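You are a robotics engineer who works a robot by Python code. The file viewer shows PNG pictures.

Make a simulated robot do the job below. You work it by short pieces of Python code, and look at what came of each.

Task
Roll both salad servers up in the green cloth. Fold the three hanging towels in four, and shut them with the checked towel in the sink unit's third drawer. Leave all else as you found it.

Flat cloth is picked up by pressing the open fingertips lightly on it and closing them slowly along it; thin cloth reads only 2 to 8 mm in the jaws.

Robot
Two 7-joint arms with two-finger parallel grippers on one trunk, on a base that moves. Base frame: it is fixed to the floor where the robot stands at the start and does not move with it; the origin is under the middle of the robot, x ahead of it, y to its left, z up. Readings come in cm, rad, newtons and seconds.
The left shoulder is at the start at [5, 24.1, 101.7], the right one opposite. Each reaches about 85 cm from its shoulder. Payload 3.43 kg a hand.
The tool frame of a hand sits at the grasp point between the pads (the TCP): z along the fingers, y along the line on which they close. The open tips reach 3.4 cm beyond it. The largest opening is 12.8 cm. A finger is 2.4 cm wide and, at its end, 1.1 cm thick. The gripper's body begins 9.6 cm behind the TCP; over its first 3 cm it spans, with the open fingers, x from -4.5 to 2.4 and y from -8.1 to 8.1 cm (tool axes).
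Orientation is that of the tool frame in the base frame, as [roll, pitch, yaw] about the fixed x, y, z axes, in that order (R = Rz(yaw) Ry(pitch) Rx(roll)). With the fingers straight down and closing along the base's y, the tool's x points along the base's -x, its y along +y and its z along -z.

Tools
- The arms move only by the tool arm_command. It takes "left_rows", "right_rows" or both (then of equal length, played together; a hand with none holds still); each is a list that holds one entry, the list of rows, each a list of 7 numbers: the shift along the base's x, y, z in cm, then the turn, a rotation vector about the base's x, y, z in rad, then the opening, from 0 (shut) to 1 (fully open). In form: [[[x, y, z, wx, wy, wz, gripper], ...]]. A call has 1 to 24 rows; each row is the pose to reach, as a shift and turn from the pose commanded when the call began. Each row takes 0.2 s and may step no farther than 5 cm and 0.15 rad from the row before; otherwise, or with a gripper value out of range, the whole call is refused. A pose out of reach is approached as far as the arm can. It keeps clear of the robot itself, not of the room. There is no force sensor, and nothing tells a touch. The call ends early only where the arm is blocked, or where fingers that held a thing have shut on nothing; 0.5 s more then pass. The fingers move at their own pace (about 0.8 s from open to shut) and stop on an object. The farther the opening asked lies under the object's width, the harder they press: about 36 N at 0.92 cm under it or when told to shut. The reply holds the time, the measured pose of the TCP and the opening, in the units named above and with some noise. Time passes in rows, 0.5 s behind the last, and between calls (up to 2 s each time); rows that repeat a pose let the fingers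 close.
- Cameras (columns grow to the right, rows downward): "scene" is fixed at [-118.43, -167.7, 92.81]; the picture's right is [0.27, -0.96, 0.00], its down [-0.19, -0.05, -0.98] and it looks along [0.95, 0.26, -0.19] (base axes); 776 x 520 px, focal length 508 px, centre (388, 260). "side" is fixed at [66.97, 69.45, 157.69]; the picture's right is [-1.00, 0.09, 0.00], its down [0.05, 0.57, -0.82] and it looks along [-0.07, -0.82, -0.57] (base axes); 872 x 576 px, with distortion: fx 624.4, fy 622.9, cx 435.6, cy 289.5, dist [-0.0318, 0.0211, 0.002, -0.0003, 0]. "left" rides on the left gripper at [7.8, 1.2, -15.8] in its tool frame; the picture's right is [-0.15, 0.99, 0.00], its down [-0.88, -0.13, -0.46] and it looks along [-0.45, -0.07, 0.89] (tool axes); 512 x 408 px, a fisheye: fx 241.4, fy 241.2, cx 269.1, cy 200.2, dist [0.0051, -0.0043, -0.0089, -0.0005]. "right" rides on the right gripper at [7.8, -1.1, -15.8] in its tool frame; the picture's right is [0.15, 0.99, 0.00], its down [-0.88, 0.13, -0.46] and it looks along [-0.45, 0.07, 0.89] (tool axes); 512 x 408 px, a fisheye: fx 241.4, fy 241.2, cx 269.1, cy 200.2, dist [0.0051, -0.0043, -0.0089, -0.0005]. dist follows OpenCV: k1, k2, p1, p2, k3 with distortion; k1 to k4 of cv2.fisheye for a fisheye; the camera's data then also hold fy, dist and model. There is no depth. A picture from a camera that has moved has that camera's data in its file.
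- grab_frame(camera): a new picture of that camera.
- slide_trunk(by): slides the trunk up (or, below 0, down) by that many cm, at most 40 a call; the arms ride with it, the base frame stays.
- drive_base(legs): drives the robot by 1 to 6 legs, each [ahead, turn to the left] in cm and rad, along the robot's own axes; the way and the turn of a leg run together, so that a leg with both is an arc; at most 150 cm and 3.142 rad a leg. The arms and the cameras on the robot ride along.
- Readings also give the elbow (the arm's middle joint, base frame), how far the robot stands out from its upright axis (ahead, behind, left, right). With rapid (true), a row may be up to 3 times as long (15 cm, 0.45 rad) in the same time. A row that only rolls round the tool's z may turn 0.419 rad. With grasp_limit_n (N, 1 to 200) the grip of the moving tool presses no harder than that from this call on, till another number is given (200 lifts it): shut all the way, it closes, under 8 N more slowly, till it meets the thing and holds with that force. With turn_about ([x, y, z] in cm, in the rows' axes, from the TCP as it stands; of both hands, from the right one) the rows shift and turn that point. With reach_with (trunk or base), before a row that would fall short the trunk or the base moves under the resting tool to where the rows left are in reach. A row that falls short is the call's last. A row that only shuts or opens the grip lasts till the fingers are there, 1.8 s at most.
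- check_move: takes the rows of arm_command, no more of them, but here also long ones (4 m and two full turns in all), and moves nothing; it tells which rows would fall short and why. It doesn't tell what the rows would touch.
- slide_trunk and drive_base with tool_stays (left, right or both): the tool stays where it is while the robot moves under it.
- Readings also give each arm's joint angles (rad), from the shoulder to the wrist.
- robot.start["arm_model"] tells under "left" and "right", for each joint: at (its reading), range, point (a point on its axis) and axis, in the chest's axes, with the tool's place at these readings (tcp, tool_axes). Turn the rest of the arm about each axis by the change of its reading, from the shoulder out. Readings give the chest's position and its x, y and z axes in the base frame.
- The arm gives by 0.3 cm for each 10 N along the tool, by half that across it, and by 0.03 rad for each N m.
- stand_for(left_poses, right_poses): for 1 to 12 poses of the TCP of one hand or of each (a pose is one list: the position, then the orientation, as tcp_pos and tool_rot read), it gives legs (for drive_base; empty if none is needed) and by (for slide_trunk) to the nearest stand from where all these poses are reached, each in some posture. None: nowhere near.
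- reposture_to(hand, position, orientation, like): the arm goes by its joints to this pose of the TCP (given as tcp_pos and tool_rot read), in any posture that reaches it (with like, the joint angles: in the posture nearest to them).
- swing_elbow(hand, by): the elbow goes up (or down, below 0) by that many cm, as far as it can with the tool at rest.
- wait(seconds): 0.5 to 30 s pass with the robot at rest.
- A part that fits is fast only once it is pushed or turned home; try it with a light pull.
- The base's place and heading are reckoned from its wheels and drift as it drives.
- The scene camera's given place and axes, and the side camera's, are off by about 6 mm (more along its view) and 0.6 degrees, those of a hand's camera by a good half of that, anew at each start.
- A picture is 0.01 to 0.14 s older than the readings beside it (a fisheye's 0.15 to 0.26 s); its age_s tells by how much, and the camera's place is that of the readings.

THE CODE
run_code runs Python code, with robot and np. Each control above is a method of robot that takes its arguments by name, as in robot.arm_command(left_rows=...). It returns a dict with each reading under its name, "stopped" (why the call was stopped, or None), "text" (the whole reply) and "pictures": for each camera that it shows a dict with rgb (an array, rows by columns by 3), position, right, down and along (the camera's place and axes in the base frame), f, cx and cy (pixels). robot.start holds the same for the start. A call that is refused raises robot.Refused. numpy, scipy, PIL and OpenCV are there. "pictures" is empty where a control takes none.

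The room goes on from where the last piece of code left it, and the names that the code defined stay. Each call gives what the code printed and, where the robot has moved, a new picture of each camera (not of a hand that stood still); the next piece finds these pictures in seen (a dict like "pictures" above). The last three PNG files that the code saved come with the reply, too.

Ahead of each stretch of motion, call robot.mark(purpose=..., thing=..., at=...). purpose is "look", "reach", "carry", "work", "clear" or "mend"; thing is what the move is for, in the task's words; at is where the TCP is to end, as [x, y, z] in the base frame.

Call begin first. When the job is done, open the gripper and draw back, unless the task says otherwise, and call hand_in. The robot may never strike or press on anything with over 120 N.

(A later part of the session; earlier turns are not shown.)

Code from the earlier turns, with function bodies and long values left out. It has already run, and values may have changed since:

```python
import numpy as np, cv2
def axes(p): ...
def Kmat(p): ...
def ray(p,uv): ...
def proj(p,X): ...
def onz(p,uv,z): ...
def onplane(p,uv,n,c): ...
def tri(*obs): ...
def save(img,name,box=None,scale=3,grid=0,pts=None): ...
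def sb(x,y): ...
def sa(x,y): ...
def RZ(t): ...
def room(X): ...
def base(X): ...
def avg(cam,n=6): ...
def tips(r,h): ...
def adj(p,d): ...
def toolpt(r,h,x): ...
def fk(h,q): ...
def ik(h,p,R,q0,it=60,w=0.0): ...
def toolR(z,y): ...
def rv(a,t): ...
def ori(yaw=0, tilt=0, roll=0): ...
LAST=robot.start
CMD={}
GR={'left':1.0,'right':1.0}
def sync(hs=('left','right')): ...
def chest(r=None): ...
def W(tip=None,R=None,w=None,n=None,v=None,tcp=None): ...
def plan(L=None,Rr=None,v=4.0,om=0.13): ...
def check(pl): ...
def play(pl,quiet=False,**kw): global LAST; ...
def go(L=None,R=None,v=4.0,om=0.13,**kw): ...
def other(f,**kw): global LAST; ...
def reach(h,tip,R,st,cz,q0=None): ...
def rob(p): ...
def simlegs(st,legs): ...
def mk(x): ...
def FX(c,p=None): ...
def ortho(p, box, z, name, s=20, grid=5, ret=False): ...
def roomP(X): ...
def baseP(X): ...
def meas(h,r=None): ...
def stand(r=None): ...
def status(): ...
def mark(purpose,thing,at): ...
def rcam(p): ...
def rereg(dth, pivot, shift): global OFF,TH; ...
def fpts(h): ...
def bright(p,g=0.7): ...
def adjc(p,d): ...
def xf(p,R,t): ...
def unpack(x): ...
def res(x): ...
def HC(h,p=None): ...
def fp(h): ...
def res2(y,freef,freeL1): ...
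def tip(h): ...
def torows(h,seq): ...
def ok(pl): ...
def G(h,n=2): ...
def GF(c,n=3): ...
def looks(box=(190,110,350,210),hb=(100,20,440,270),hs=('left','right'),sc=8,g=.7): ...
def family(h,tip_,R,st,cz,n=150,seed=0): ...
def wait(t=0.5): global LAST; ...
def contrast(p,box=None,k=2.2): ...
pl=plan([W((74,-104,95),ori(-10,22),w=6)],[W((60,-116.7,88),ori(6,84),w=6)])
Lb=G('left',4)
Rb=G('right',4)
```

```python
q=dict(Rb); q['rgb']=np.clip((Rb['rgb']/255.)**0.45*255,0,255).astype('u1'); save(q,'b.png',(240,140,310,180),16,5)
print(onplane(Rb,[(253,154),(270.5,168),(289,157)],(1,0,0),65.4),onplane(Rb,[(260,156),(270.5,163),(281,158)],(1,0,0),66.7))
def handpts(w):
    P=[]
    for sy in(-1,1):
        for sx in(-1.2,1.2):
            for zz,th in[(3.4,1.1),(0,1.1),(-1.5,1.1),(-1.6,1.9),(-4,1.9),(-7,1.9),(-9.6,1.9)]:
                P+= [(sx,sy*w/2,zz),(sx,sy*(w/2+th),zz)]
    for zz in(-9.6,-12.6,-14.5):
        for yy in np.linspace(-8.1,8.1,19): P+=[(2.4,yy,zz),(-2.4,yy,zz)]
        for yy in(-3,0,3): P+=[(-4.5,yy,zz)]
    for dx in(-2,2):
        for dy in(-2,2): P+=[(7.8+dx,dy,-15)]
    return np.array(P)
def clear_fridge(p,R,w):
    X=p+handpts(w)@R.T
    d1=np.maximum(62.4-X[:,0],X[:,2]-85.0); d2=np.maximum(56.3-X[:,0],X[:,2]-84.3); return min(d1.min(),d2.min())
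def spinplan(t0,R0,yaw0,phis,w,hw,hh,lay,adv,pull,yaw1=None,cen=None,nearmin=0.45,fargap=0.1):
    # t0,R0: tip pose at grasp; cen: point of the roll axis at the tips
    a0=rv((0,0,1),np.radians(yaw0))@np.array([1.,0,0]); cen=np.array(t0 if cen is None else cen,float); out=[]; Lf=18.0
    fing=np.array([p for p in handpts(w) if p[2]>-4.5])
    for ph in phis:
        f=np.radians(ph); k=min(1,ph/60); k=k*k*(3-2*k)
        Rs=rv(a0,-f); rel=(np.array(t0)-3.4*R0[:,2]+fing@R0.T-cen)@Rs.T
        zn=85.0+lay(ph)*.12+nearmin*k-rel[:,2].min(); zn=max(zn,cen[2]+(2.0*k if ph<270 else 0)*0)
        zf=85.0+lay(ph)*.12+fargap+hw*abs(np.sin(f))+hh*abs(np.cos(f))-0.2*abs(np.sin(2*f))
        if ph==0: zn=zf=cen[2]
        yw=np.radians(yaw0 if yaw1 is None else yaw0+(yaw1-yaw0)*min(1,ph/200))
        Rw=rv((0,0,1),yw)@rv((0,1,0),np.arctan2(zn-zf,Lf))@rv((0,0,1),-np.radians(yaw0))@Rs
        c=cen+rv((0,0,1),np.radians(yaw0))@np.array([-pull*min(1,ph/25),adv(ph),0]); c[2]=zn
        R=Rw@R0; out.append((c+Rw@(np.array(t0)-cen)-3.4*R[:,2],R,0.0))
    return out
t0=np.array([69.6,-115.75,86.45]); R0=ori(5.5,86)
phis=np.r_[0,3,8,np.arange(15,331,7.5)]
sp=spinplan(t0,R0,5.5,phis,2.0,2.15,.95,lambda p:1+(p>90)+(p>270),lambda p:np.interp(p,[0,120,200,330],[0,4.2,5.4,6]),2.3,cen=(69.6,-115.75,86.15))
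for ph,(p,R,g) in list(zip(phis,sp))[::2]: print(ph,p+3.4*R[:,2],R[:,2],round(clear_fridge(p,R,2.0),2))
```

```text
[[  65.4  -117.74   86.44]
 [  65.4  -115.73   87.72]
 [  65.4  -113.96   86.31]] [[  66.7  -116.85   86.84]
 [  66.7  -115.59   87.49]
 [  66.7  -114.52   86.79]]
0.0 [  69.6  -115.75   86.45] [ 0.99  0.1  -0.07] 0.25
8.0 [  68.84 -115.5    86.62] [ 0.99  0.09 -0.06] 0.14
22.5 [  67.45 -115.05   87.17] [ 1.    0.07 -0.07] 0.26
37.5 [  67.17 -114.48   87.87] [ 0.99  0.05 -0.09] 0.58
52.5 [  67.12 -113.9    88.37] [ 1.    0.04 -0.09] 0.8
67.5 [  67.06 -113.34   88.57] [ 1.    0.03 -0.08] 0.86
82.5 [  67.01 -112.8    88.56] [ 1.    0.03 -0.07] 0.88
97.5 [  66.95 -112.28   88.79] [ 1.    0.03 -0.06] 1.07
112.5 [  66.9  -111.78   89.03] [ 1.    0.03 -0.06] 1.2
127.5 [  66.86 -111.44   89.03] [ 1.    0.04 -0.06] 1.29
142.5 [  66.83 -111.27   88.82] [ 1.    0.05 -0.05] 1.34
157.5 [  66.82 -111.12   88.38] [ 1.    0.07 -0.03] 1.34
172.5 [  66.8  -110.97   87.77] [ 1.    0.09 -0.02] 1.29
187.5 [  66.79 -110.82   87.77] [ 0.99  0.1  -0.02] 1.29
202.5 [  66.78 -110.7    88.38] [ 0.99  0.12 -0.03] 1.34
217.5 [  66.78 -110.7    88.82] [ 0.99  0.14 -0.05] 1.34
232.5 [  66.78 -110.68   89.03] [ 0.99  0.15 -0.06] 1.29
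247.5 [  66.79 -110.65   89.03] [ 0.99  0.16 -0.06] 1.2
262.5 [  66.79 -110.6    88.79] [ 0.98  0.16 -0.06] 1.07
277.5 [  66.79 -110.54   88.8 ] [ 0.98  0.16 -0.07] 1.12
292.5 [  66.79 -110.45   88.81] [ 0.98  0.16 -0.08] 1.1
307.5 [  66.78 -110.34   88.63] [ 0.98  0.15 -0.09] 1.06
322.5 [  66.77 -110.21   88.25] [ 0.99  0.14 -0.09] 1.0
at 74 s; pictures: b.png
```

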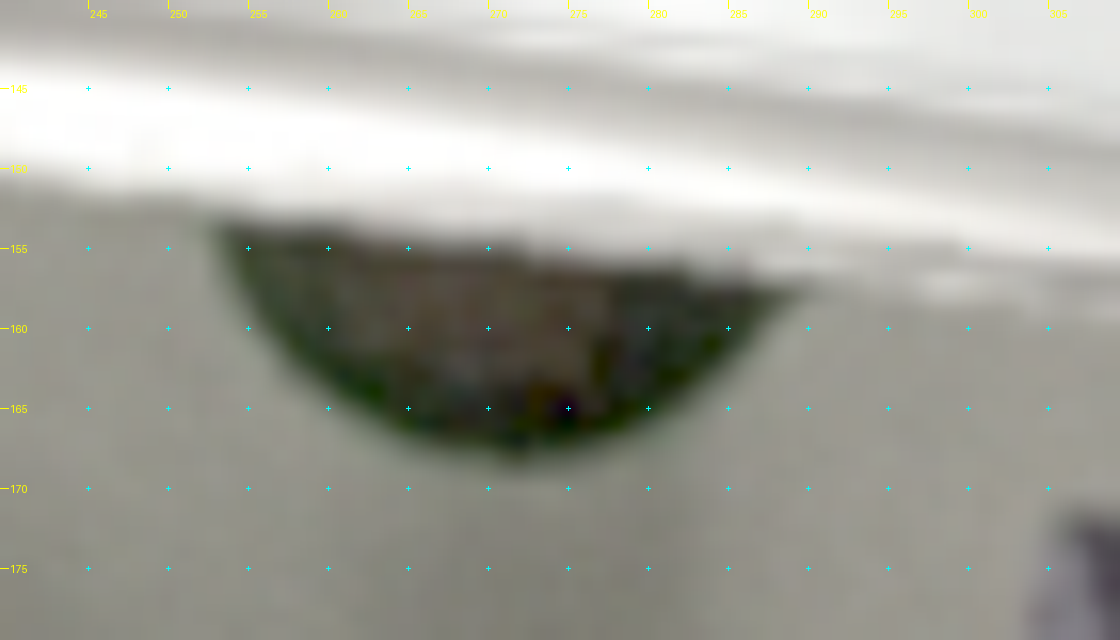

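```python
R0=ori(5.5,86); t0=np.array([69.7,-115.4,86.6])
go(R=[W((68.5,-115.6,88.6),R0,w=4.8,v=2.6),W((69.7,-115.45,87.6),n=1),W(t0,v=0.5),W(w=0,n=1)],grasp_limit_n=30)
looks(hs=('left',),hb=(20,0,330,260),box=(190,120,380,220),sc=7)
sp=spinplan(t0,R0,5.5,phis,2.0,2.15,.95,lambda p:1+(p>90)+(p>270),lambda p:np.interp(p,[0,120,200,330],[0,4.2,5.4,6]),2.2,cen=(69.7,-115.4,86.15))
print(np.round([clear_fridge(p,R,2.0) for p,R,g in sp],2))
check({'right':sp[1:]})
```

```text
left tip [  73.95 -103.96   95.02] err [-0.04  0.04  0.03] rot err [0.0, 0.003, 0.003] w 6.02 q [ 1.09  0.66 -0.88  1.6   0.84 -1.74  0.98] elbow [ 53. -76. 110.]
right tip [  69.67 -115.34   86.67] err [-0.03  0.05  0.06] rot err [0.005, -0.003, 0.001] w 2.16 q [ 0.84  0.09 -1.61  1.16 -1.04 -0.65  2.09] elbow [  21. -135.  100.]
t 77.2 stand [8.237, -99.165, -0.512] chest z 120.77 out [63.0, 28.0, 50.0, 31.0] stopped None
[0.4  0.29 0.14 0.19 0.26 0.4  0.55 0.68 0.77 0.83 0.85 0.86 0.88 0.87 1.07 1.15 1.22 1.27 1.32 1.35 1.37 1.38 1.38 1.36 1.31 1.21 1.31 1.36 1.38 1.38 1.37
 1.35 1.32 1.27 1.22 1.15 1.07 0.99 1.12 1.1  1.09 1.07 1.04 1.01 0.97 0.91]
45 rows: right hand would fall short: row 24 (row 24: joint 3, 7 at its end (1 is at the shoulder); short by 0.4 cm and 0.14 rad; another posture of the arm reaches the last pose; with reach_with the robot looks for a place from which the rows are in reach)
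at 77 s; pictures: scene, right, side, h.png, s.png
```

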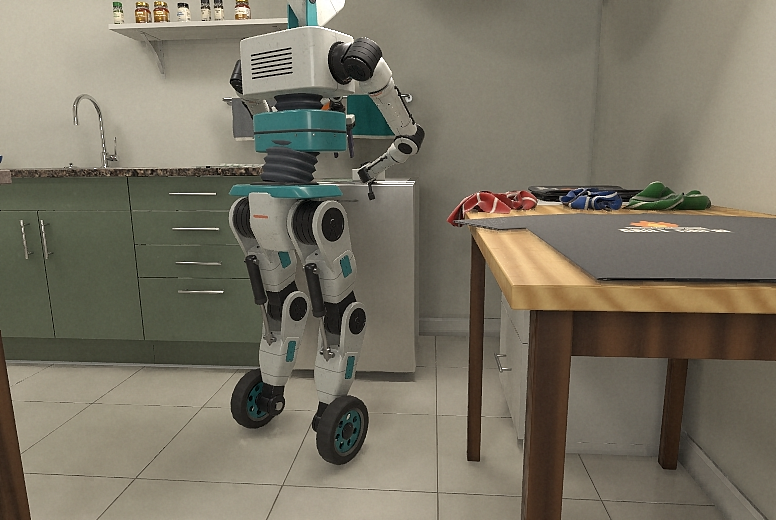

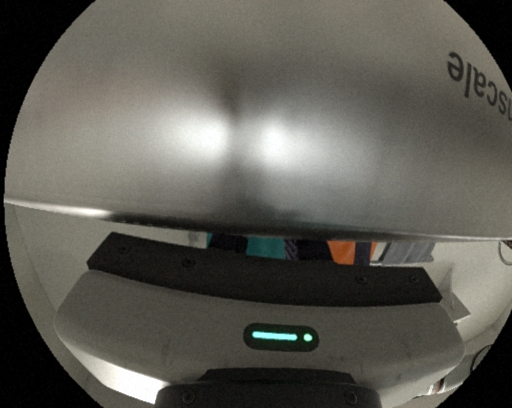

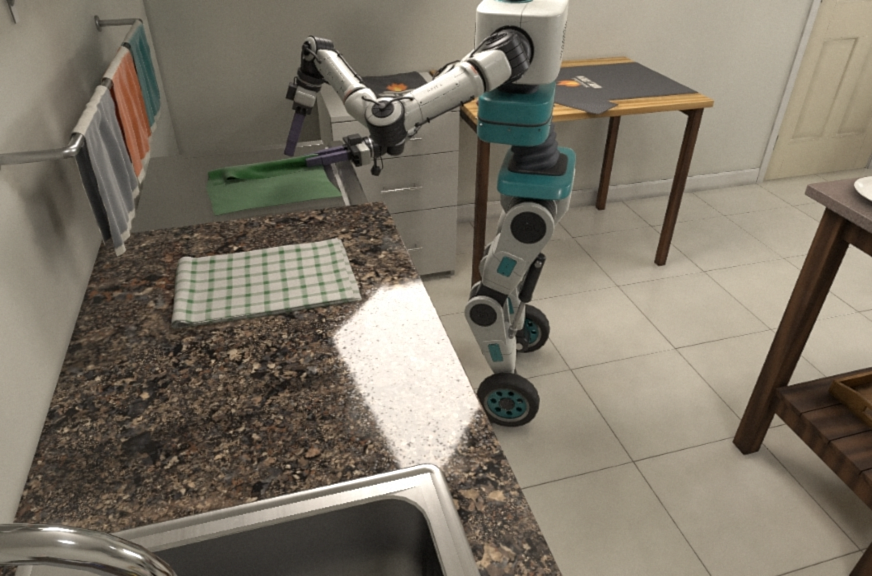

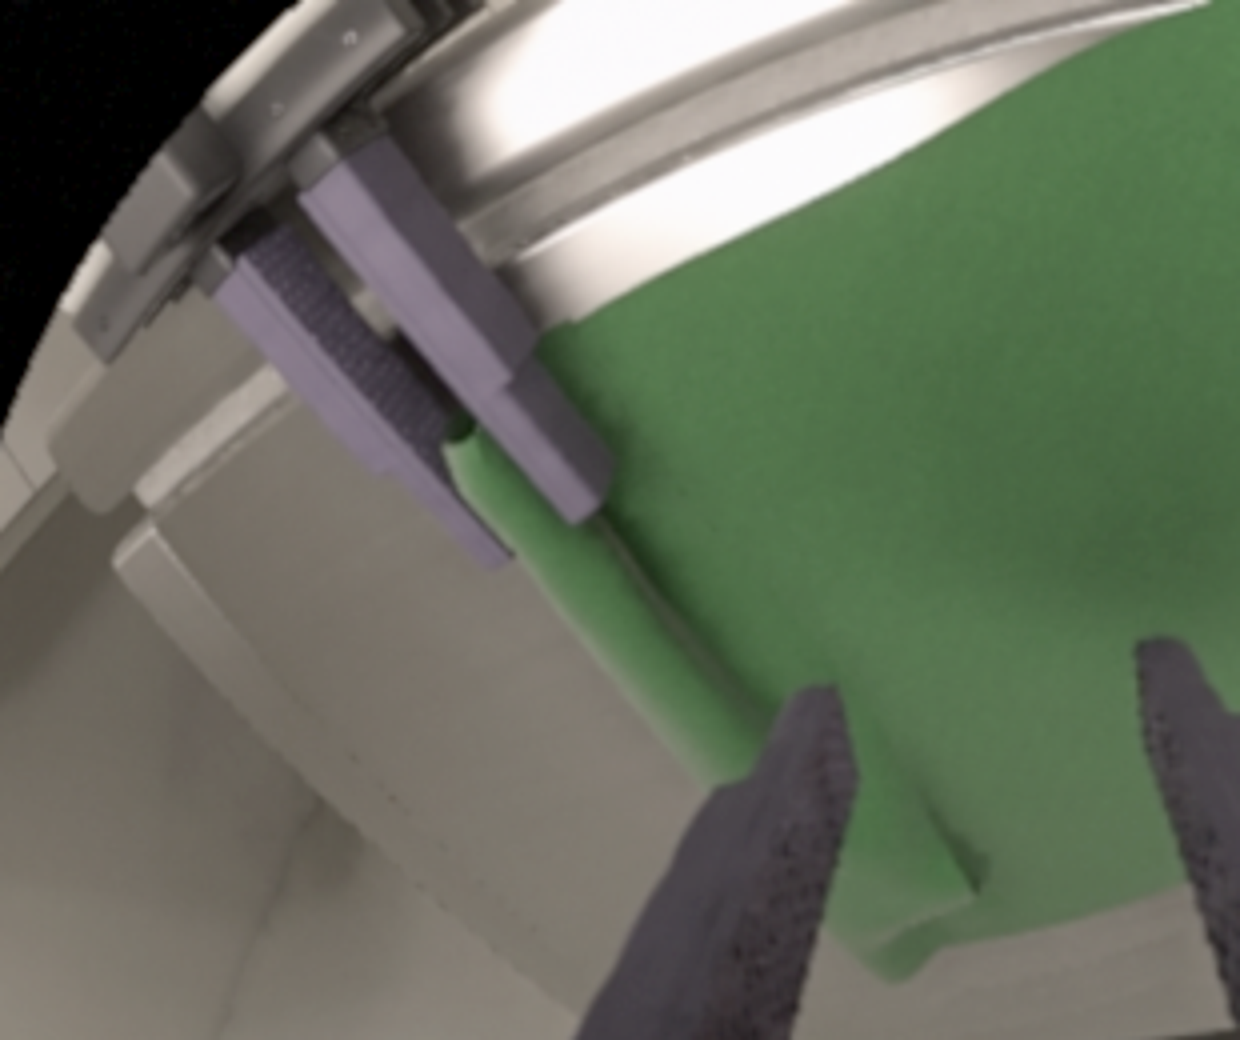

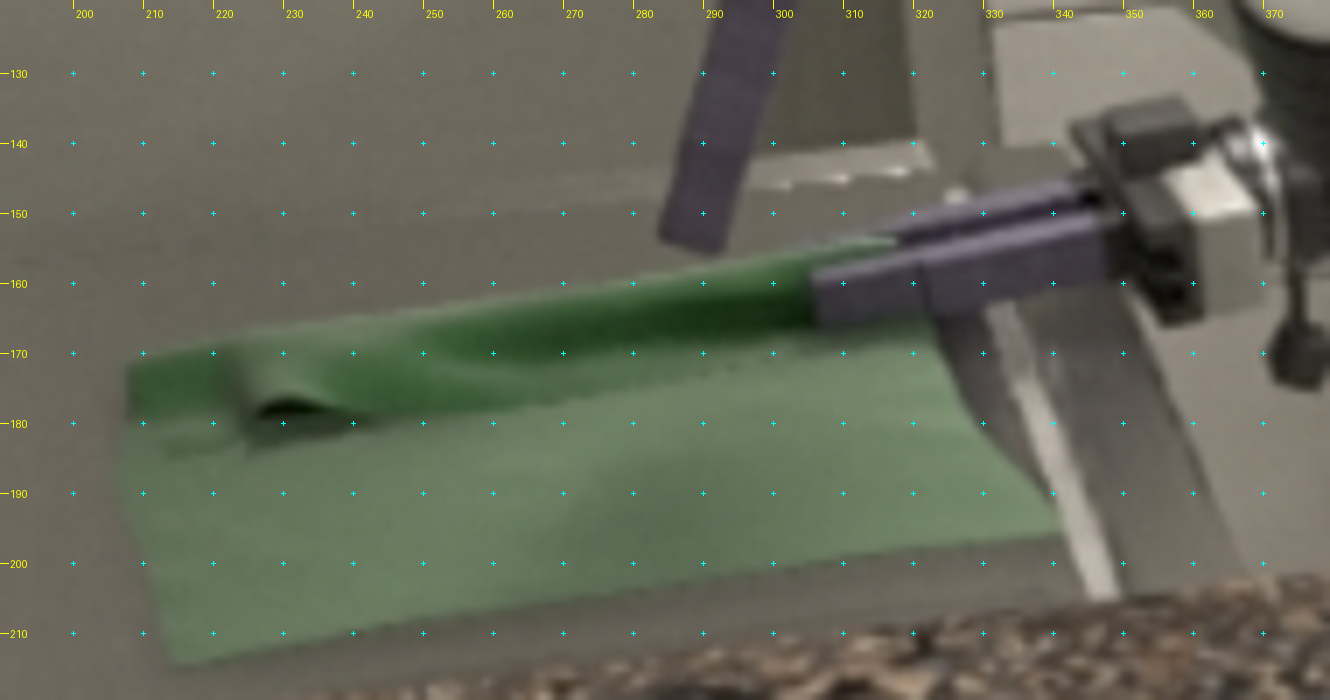

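```python
i180=int(np.where(phis==180)[0][0]); print(i180)
mark('work','green cloth with the servers',sp[i180][0])
play({'right':sp[1:i180+1]})
looks(hs=('left','right'),hb=(20,0,400,280),box=(190,120,380,220),sc=7)
```

```text
25
left tip [  73.95 -103.97   95.01] err [-0.04  0.03  0.02] rot err [0.0, 0.003, 0.003] w 6.02 q [ 1.09  0.66 -0.88  1.6   0.84 -1.74  0.98] elbow [ 53. -76. 110.]
right tip [  66.95 -110.58   87.39] err [-0.03 -0.05 -0.03] rot err [-0.001, -0.005, 0.002] w 1.99 q [ 1.12 -0.07 -2.18  1.23 -0.71 -1.08 -0.82] elbow [  27. -132.  106.]
t 83.1 stand [8.237, -99.165, -0.512] chest z 120.76 out [62.0, 28.0, 50.0, 30.0] stopped None
at 83 s; pictures: scene, right, side, h.png, s.png
```

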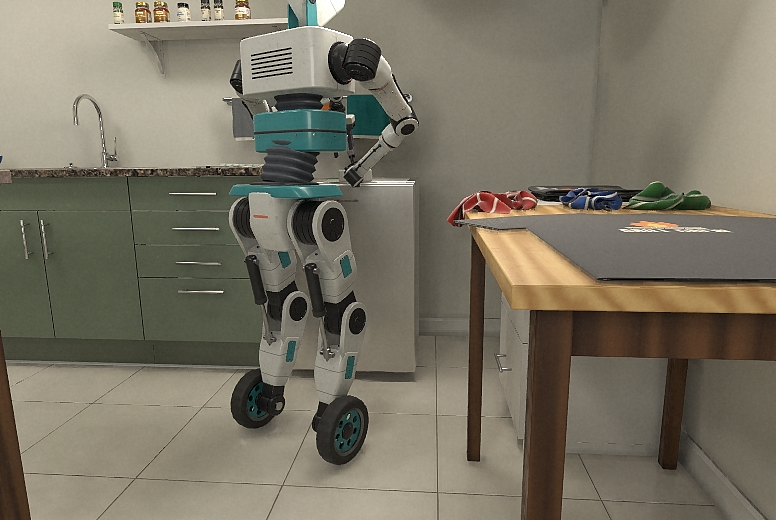

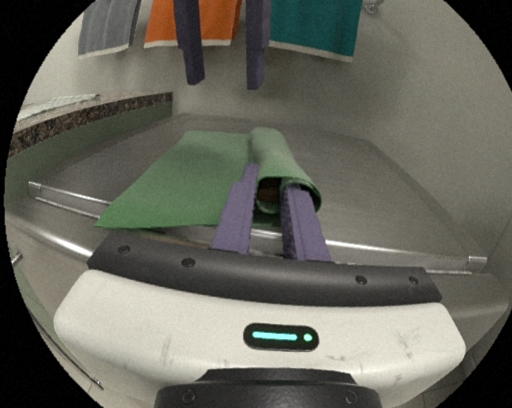

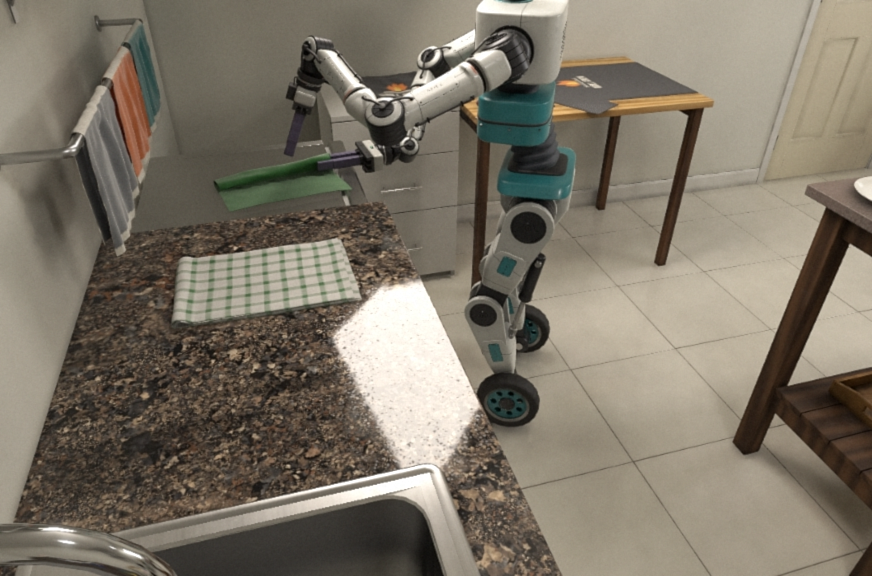

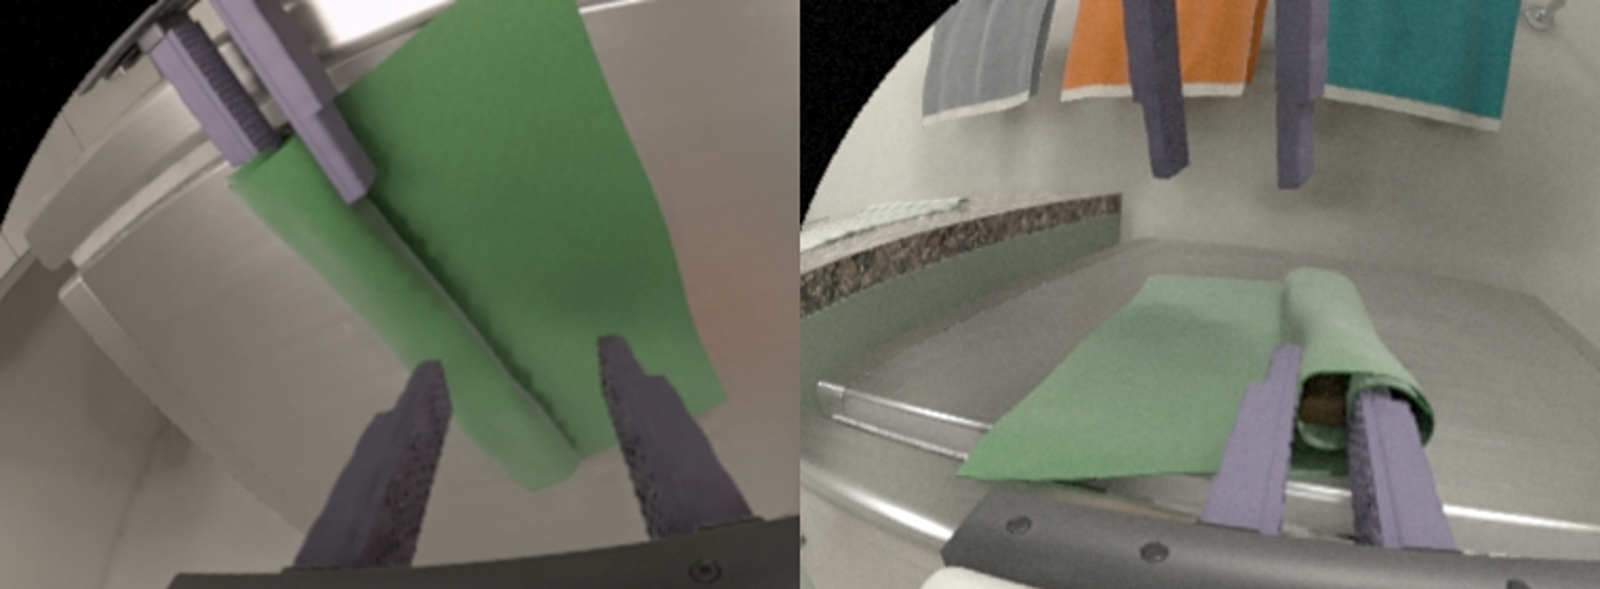

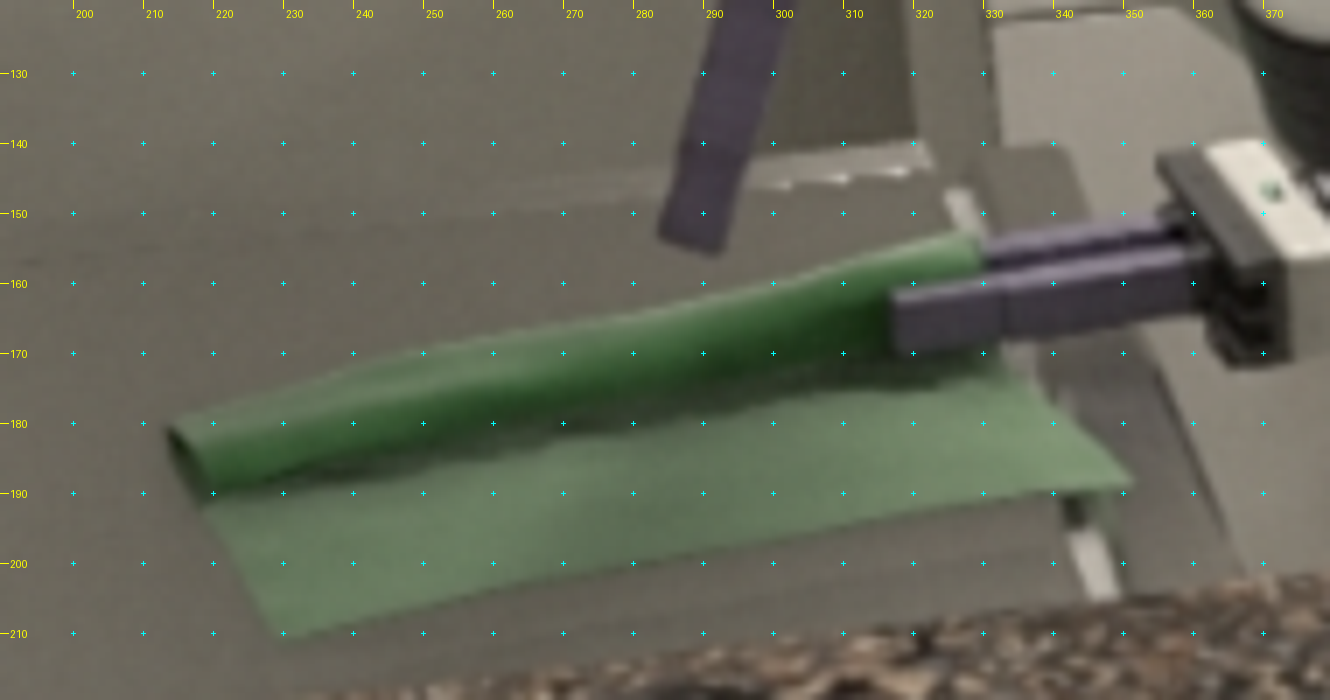

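```python
i2=int(np.where(phis==315)[0][0])
mark('work','green cloth with the servers',sp[i2][0])
play(ok({'right':sp[i180+1:i2+1]+[sp[i2]]}))
looks(hs=('left',),hb=(20,0,400,280),box=(190,120,380,220),sc=7)
Lc=G('left',3); ortho(contrast(Lc,k=1.5),(50,100,-126,-88),86.5,'a.png',22)
```

```text
19 rows: every row is in reach
left tip [  73.96 -103.96   95.01] err [-0.04  0.04  0.02] rot err [0.0, 0.003, 0.003] w 6.02 q [ 1.09  0.66 -0.88  1.6   0.84 -1.74  0.98] elbow [ 53. -76. 110.]
right tip [  66.91 -109.96   88.51] err [-0.07  0.07  0.05] rot err [0.0, 0.001, -0.004] w 1.99 q [ 1.36 -0.17 -2.42  1.34 -0.45 -1.12 -3.02] elbow [  30. -131.  113.]
t 87.1 stand [8.237, -99.165, -0.512] chest z 120.76 out [62.0, 28.0, 50.0, 30.0] stopped None
at 87 s; pictures: scene, right, side, h.png, s.png, a.png
```

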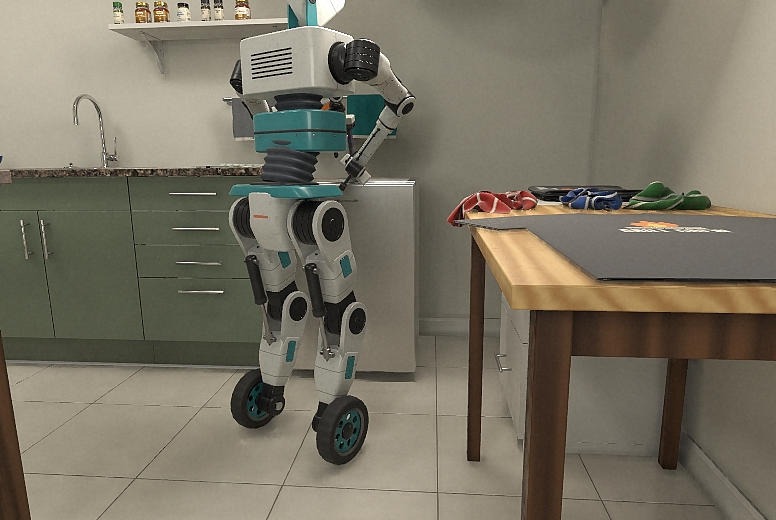

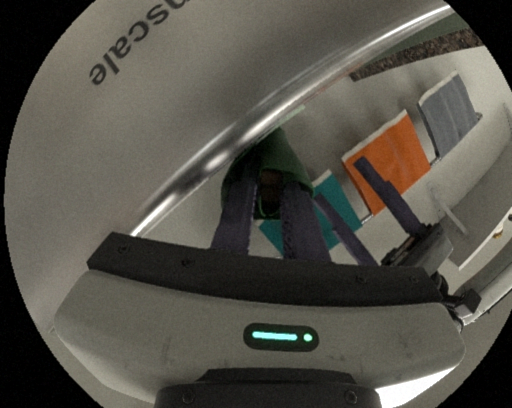

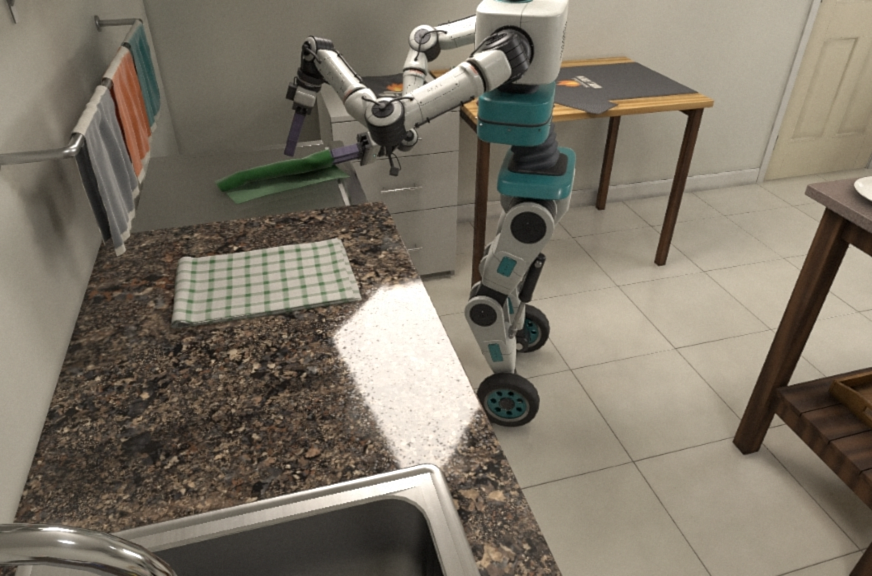

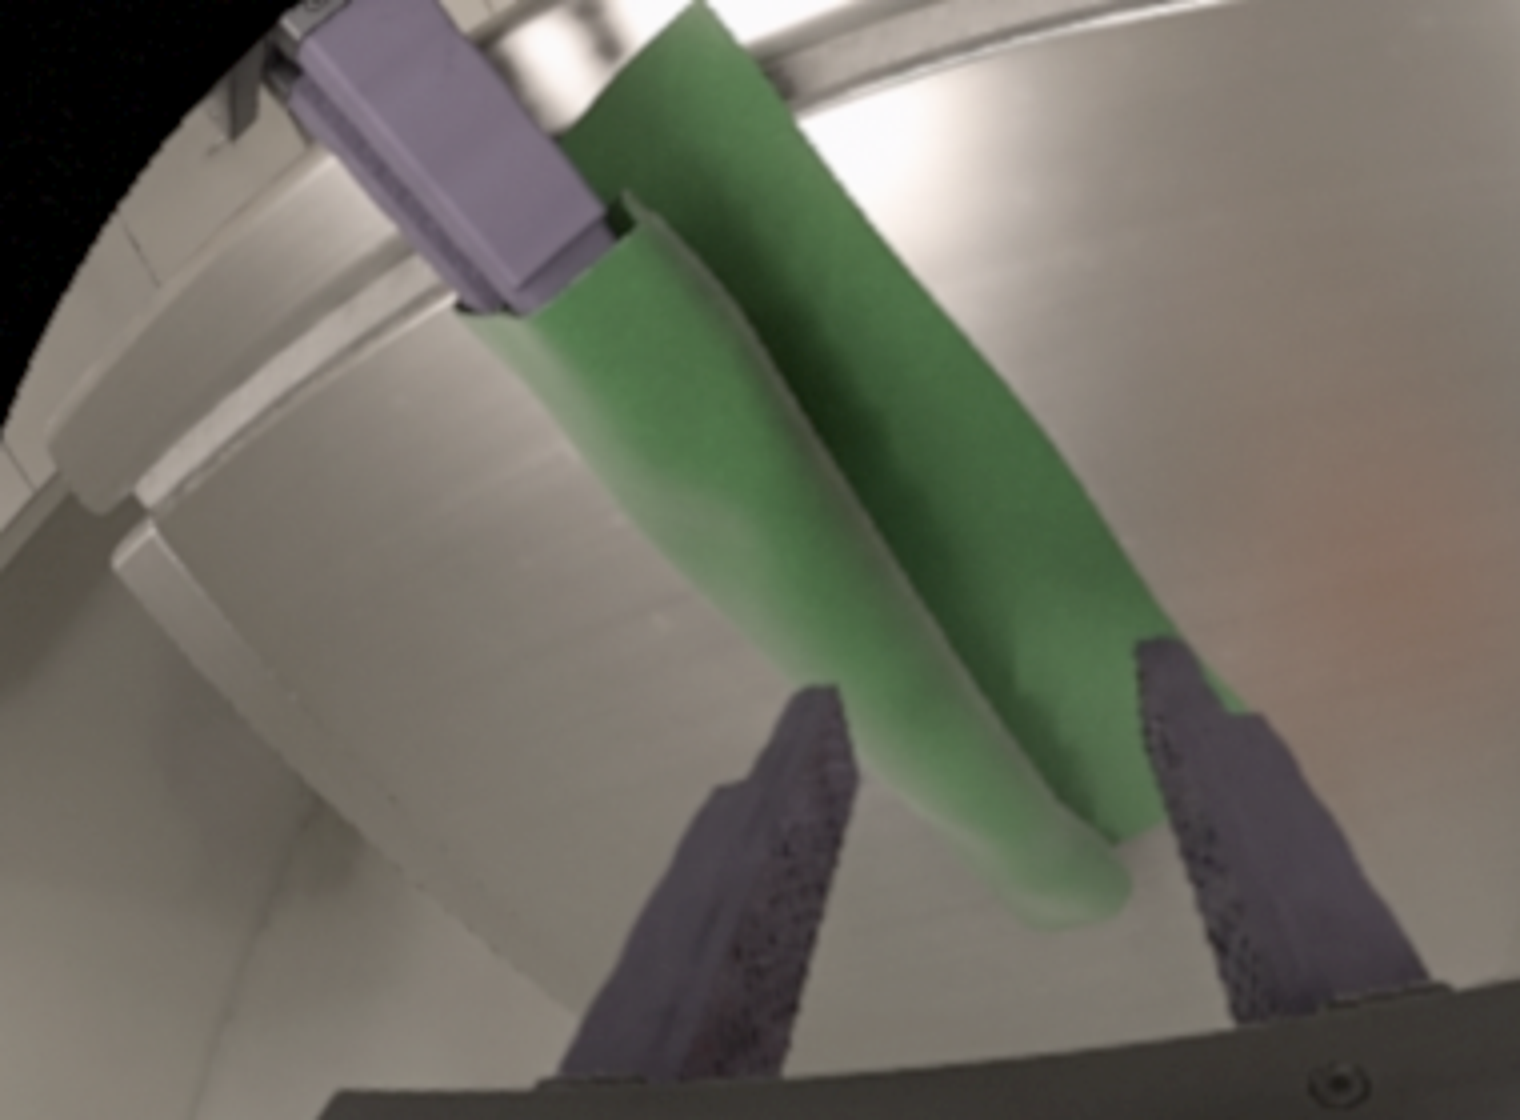

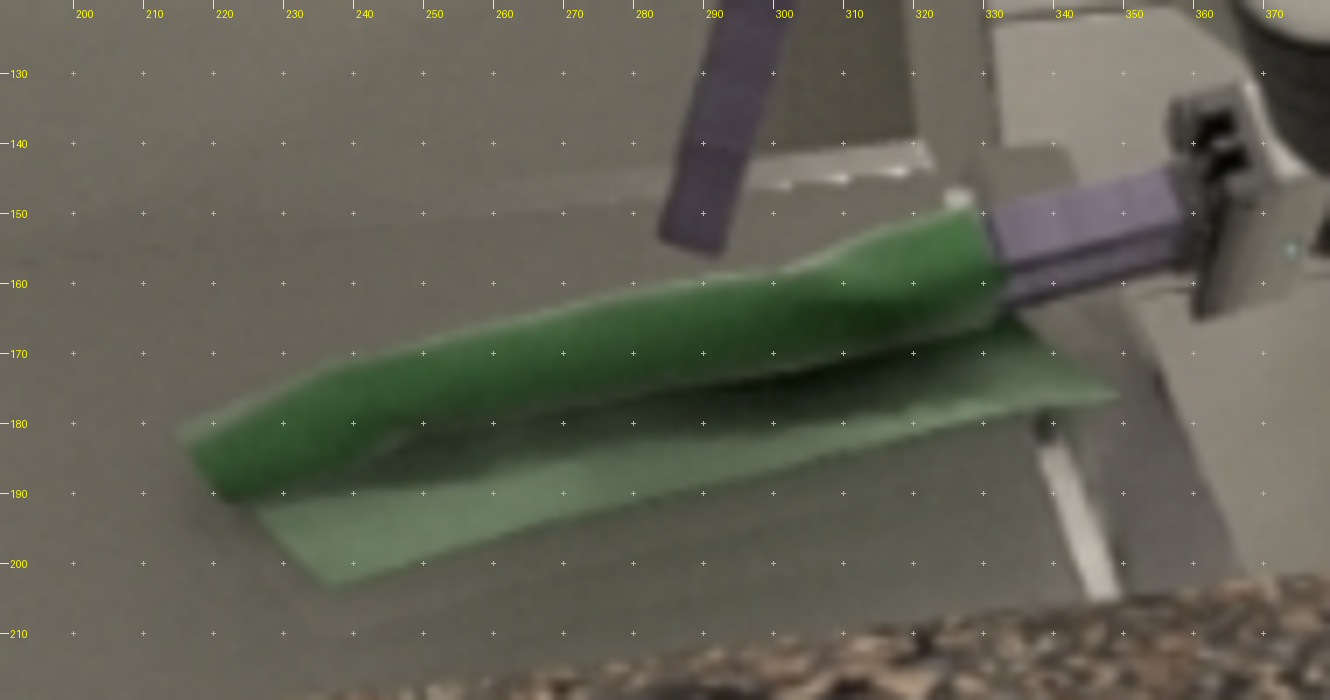

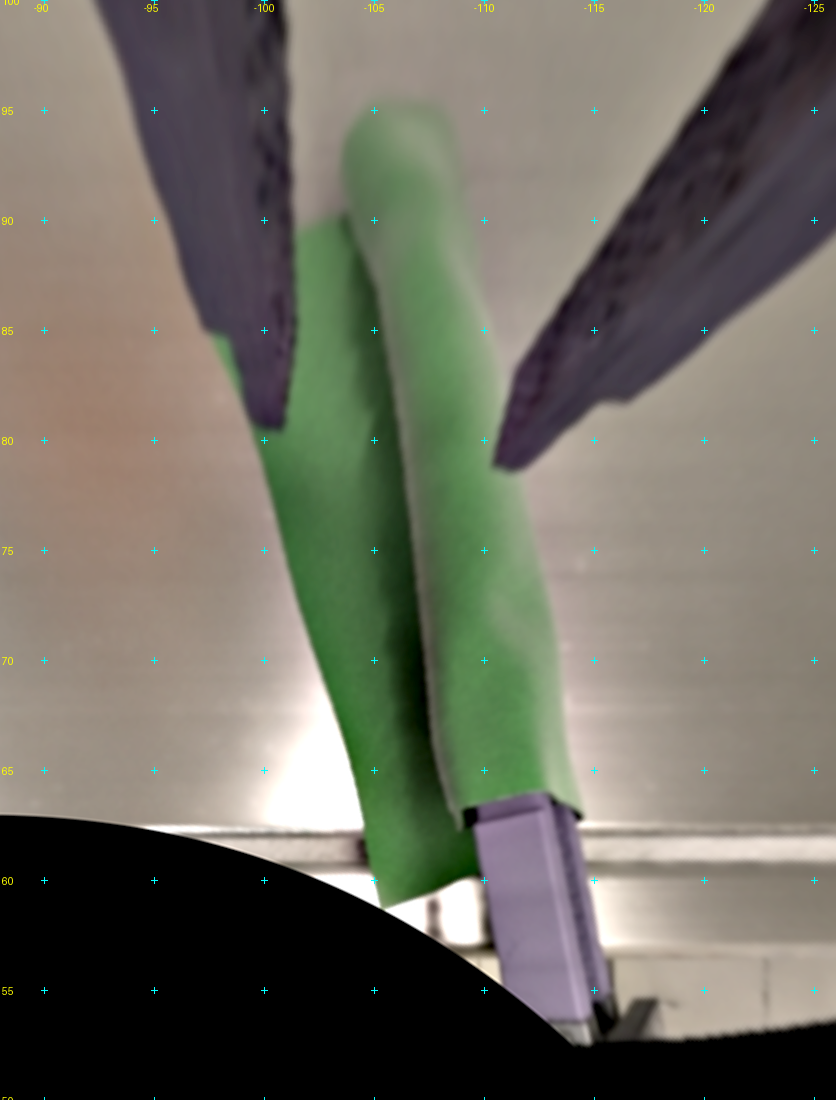

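```python
pR,RR=CMD['right']; tR=tip('right'); ax=RR[:,2]
mark('work','green cloth with the servers',(82.5,-106.8,90.8))
play(ok(plan([W((84.5,-106.6,92),ori(3,35),w=1.2),W((85,-106.8,90.3),n=1),W(n=1),W((85,-106.8,88.1),v=0.6)],[None,None,W(w=3.0,n=1),None])))
looks(hs=('left',),hb=(20,0,400,280),box=(190,120,380,220),sc=7)
```

```text
9 rows: every row is in reach
left tip [  84.93 -106.72   88.19] err [-0.06  0.07  0.09] rot err [0.0, 0.002, 0.002] w 1.2 q [ 1.09  0.45 -1.01  1.13  0.5  -1.39  1.12] elbow [ 53. -83. 108.]
right tip [  66.91 -110.01   88.49] err [-0.08  0.    0.03] rot err [0.003, 0.001, 0.003] w 2.98 q [ 1.37 -0.17 -2.42  1.35 -0.46 -1.11 -3.02] elbow [  30. -131.  113.]
t 89.4 stand [8.237, -99.165, -0.512] chest z 120.7 out [72.0, 28.0, 44.0, 30.0] stopped None
at 90 s; pictures: scene, right, left, side, h.png, s.png
```

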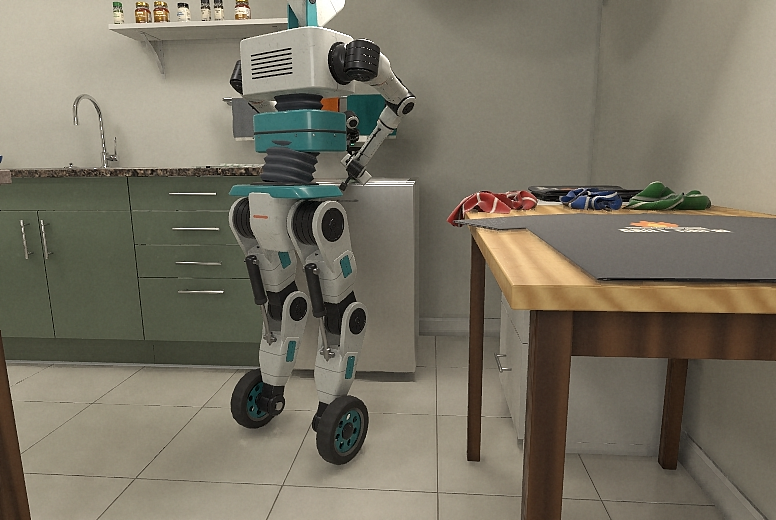

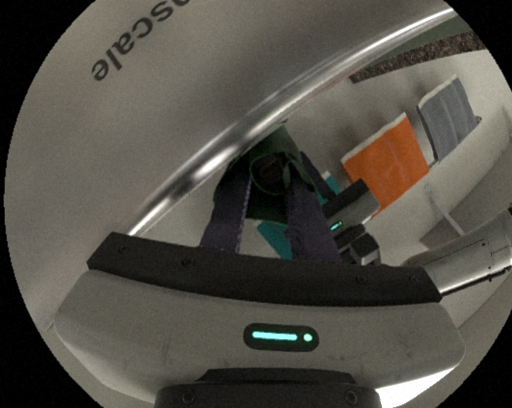

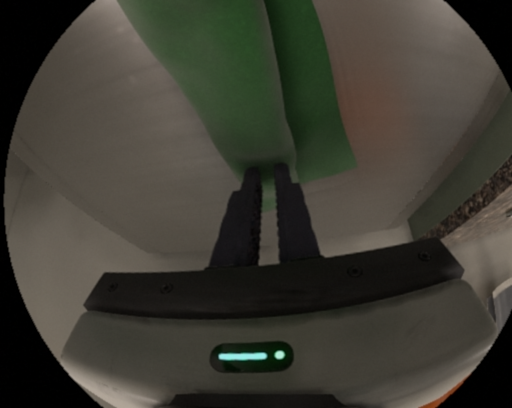

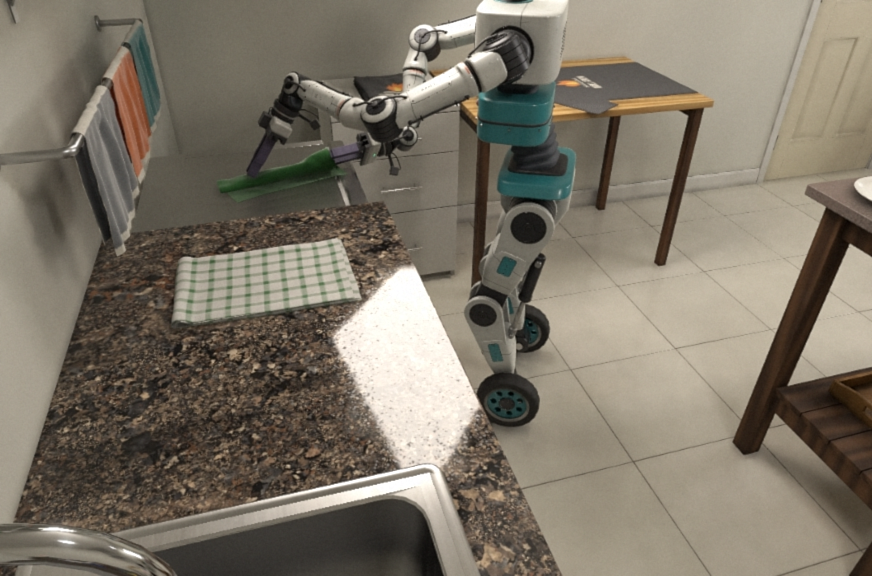

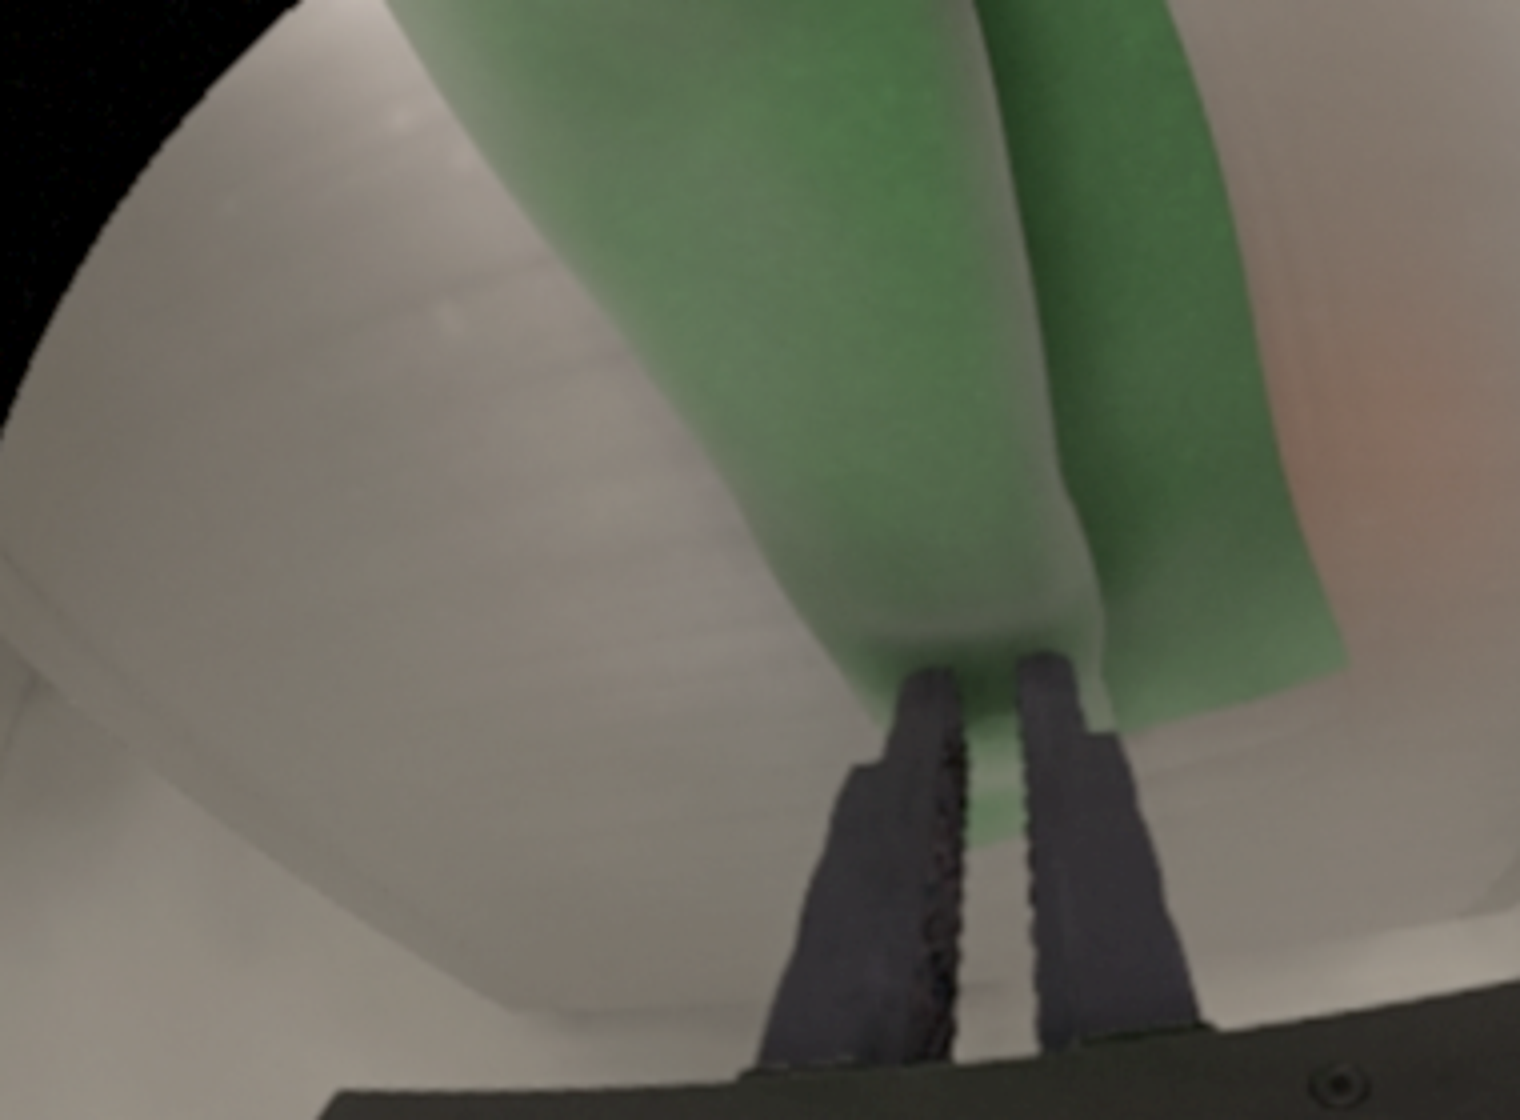

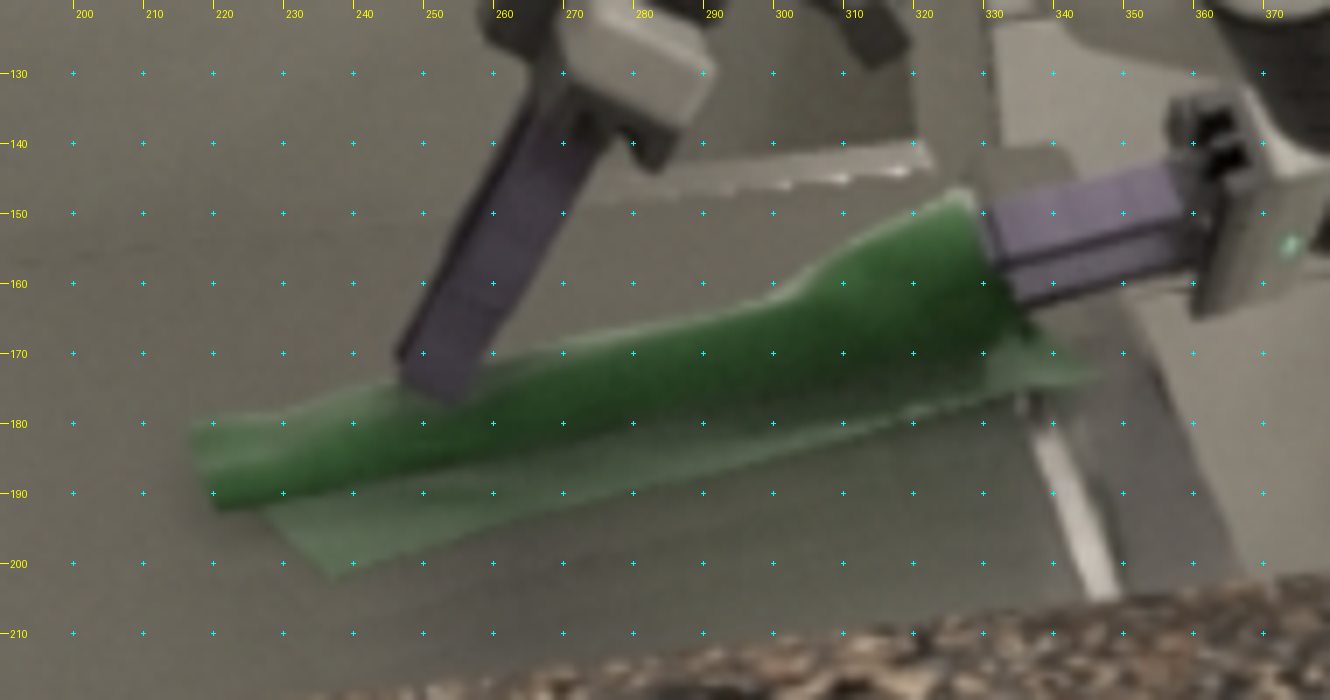

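```python
def rollrows(h,deg,step=0.38):
    p,R=CMD[h]; n=int(np.ceil(abs(np.radians(deg))/step))
    return {h:[(p,R@rv((0,0,1),np.radians(deg)*i/n),GR[h]) for i in range(1,n+1)]}
mark('reach','green cloth with the servers',(64,-110.5,87))
Rw=rv((0,0,1),np.radians(8))@rv((0,1,0),np.radians(5))@np.array([1.,0,0])
pl=plan(Rr=[W(tR-6.5*ax,v=0.9),W(tR-8.5*ax+(0,0,1.2),v=1.2)])
play(ok(pl),quiet=True)
play(rollrows('right',135))
looks(hs=('right',),hb=(120,60,420,280),box=(190,120,380,220),sc=7)
```

```text
11 rows: every row is in reach
left tip [  84.94 -106.76   88.12] err [-0.06  0.04  0.02] rot err [-0.001, 0.002, 0.001] w 1.2 q [ 1.09  0.45 -1.01  1.13  0.5  -1.38  1.12] elbow [ 53. -83. 108.]
right tip [  58.6  -111.24   90.41] err [-0.01  0.02 -0.  ] rot err [0.001, -0.001, -0.002] w 2.98 q [ 0.97  0.27 -1.88  1.74 -0.78 -1.02 -1.26] elbow [  19. -140.  103.]
t 94.8 stand [8.237, -99.165, -0.512] chest z 120.75 out [72.0, 28.0, 43.0, 37.0] stopped None
at 95 s; pictures: scene, right, side, h.png, s.png
```

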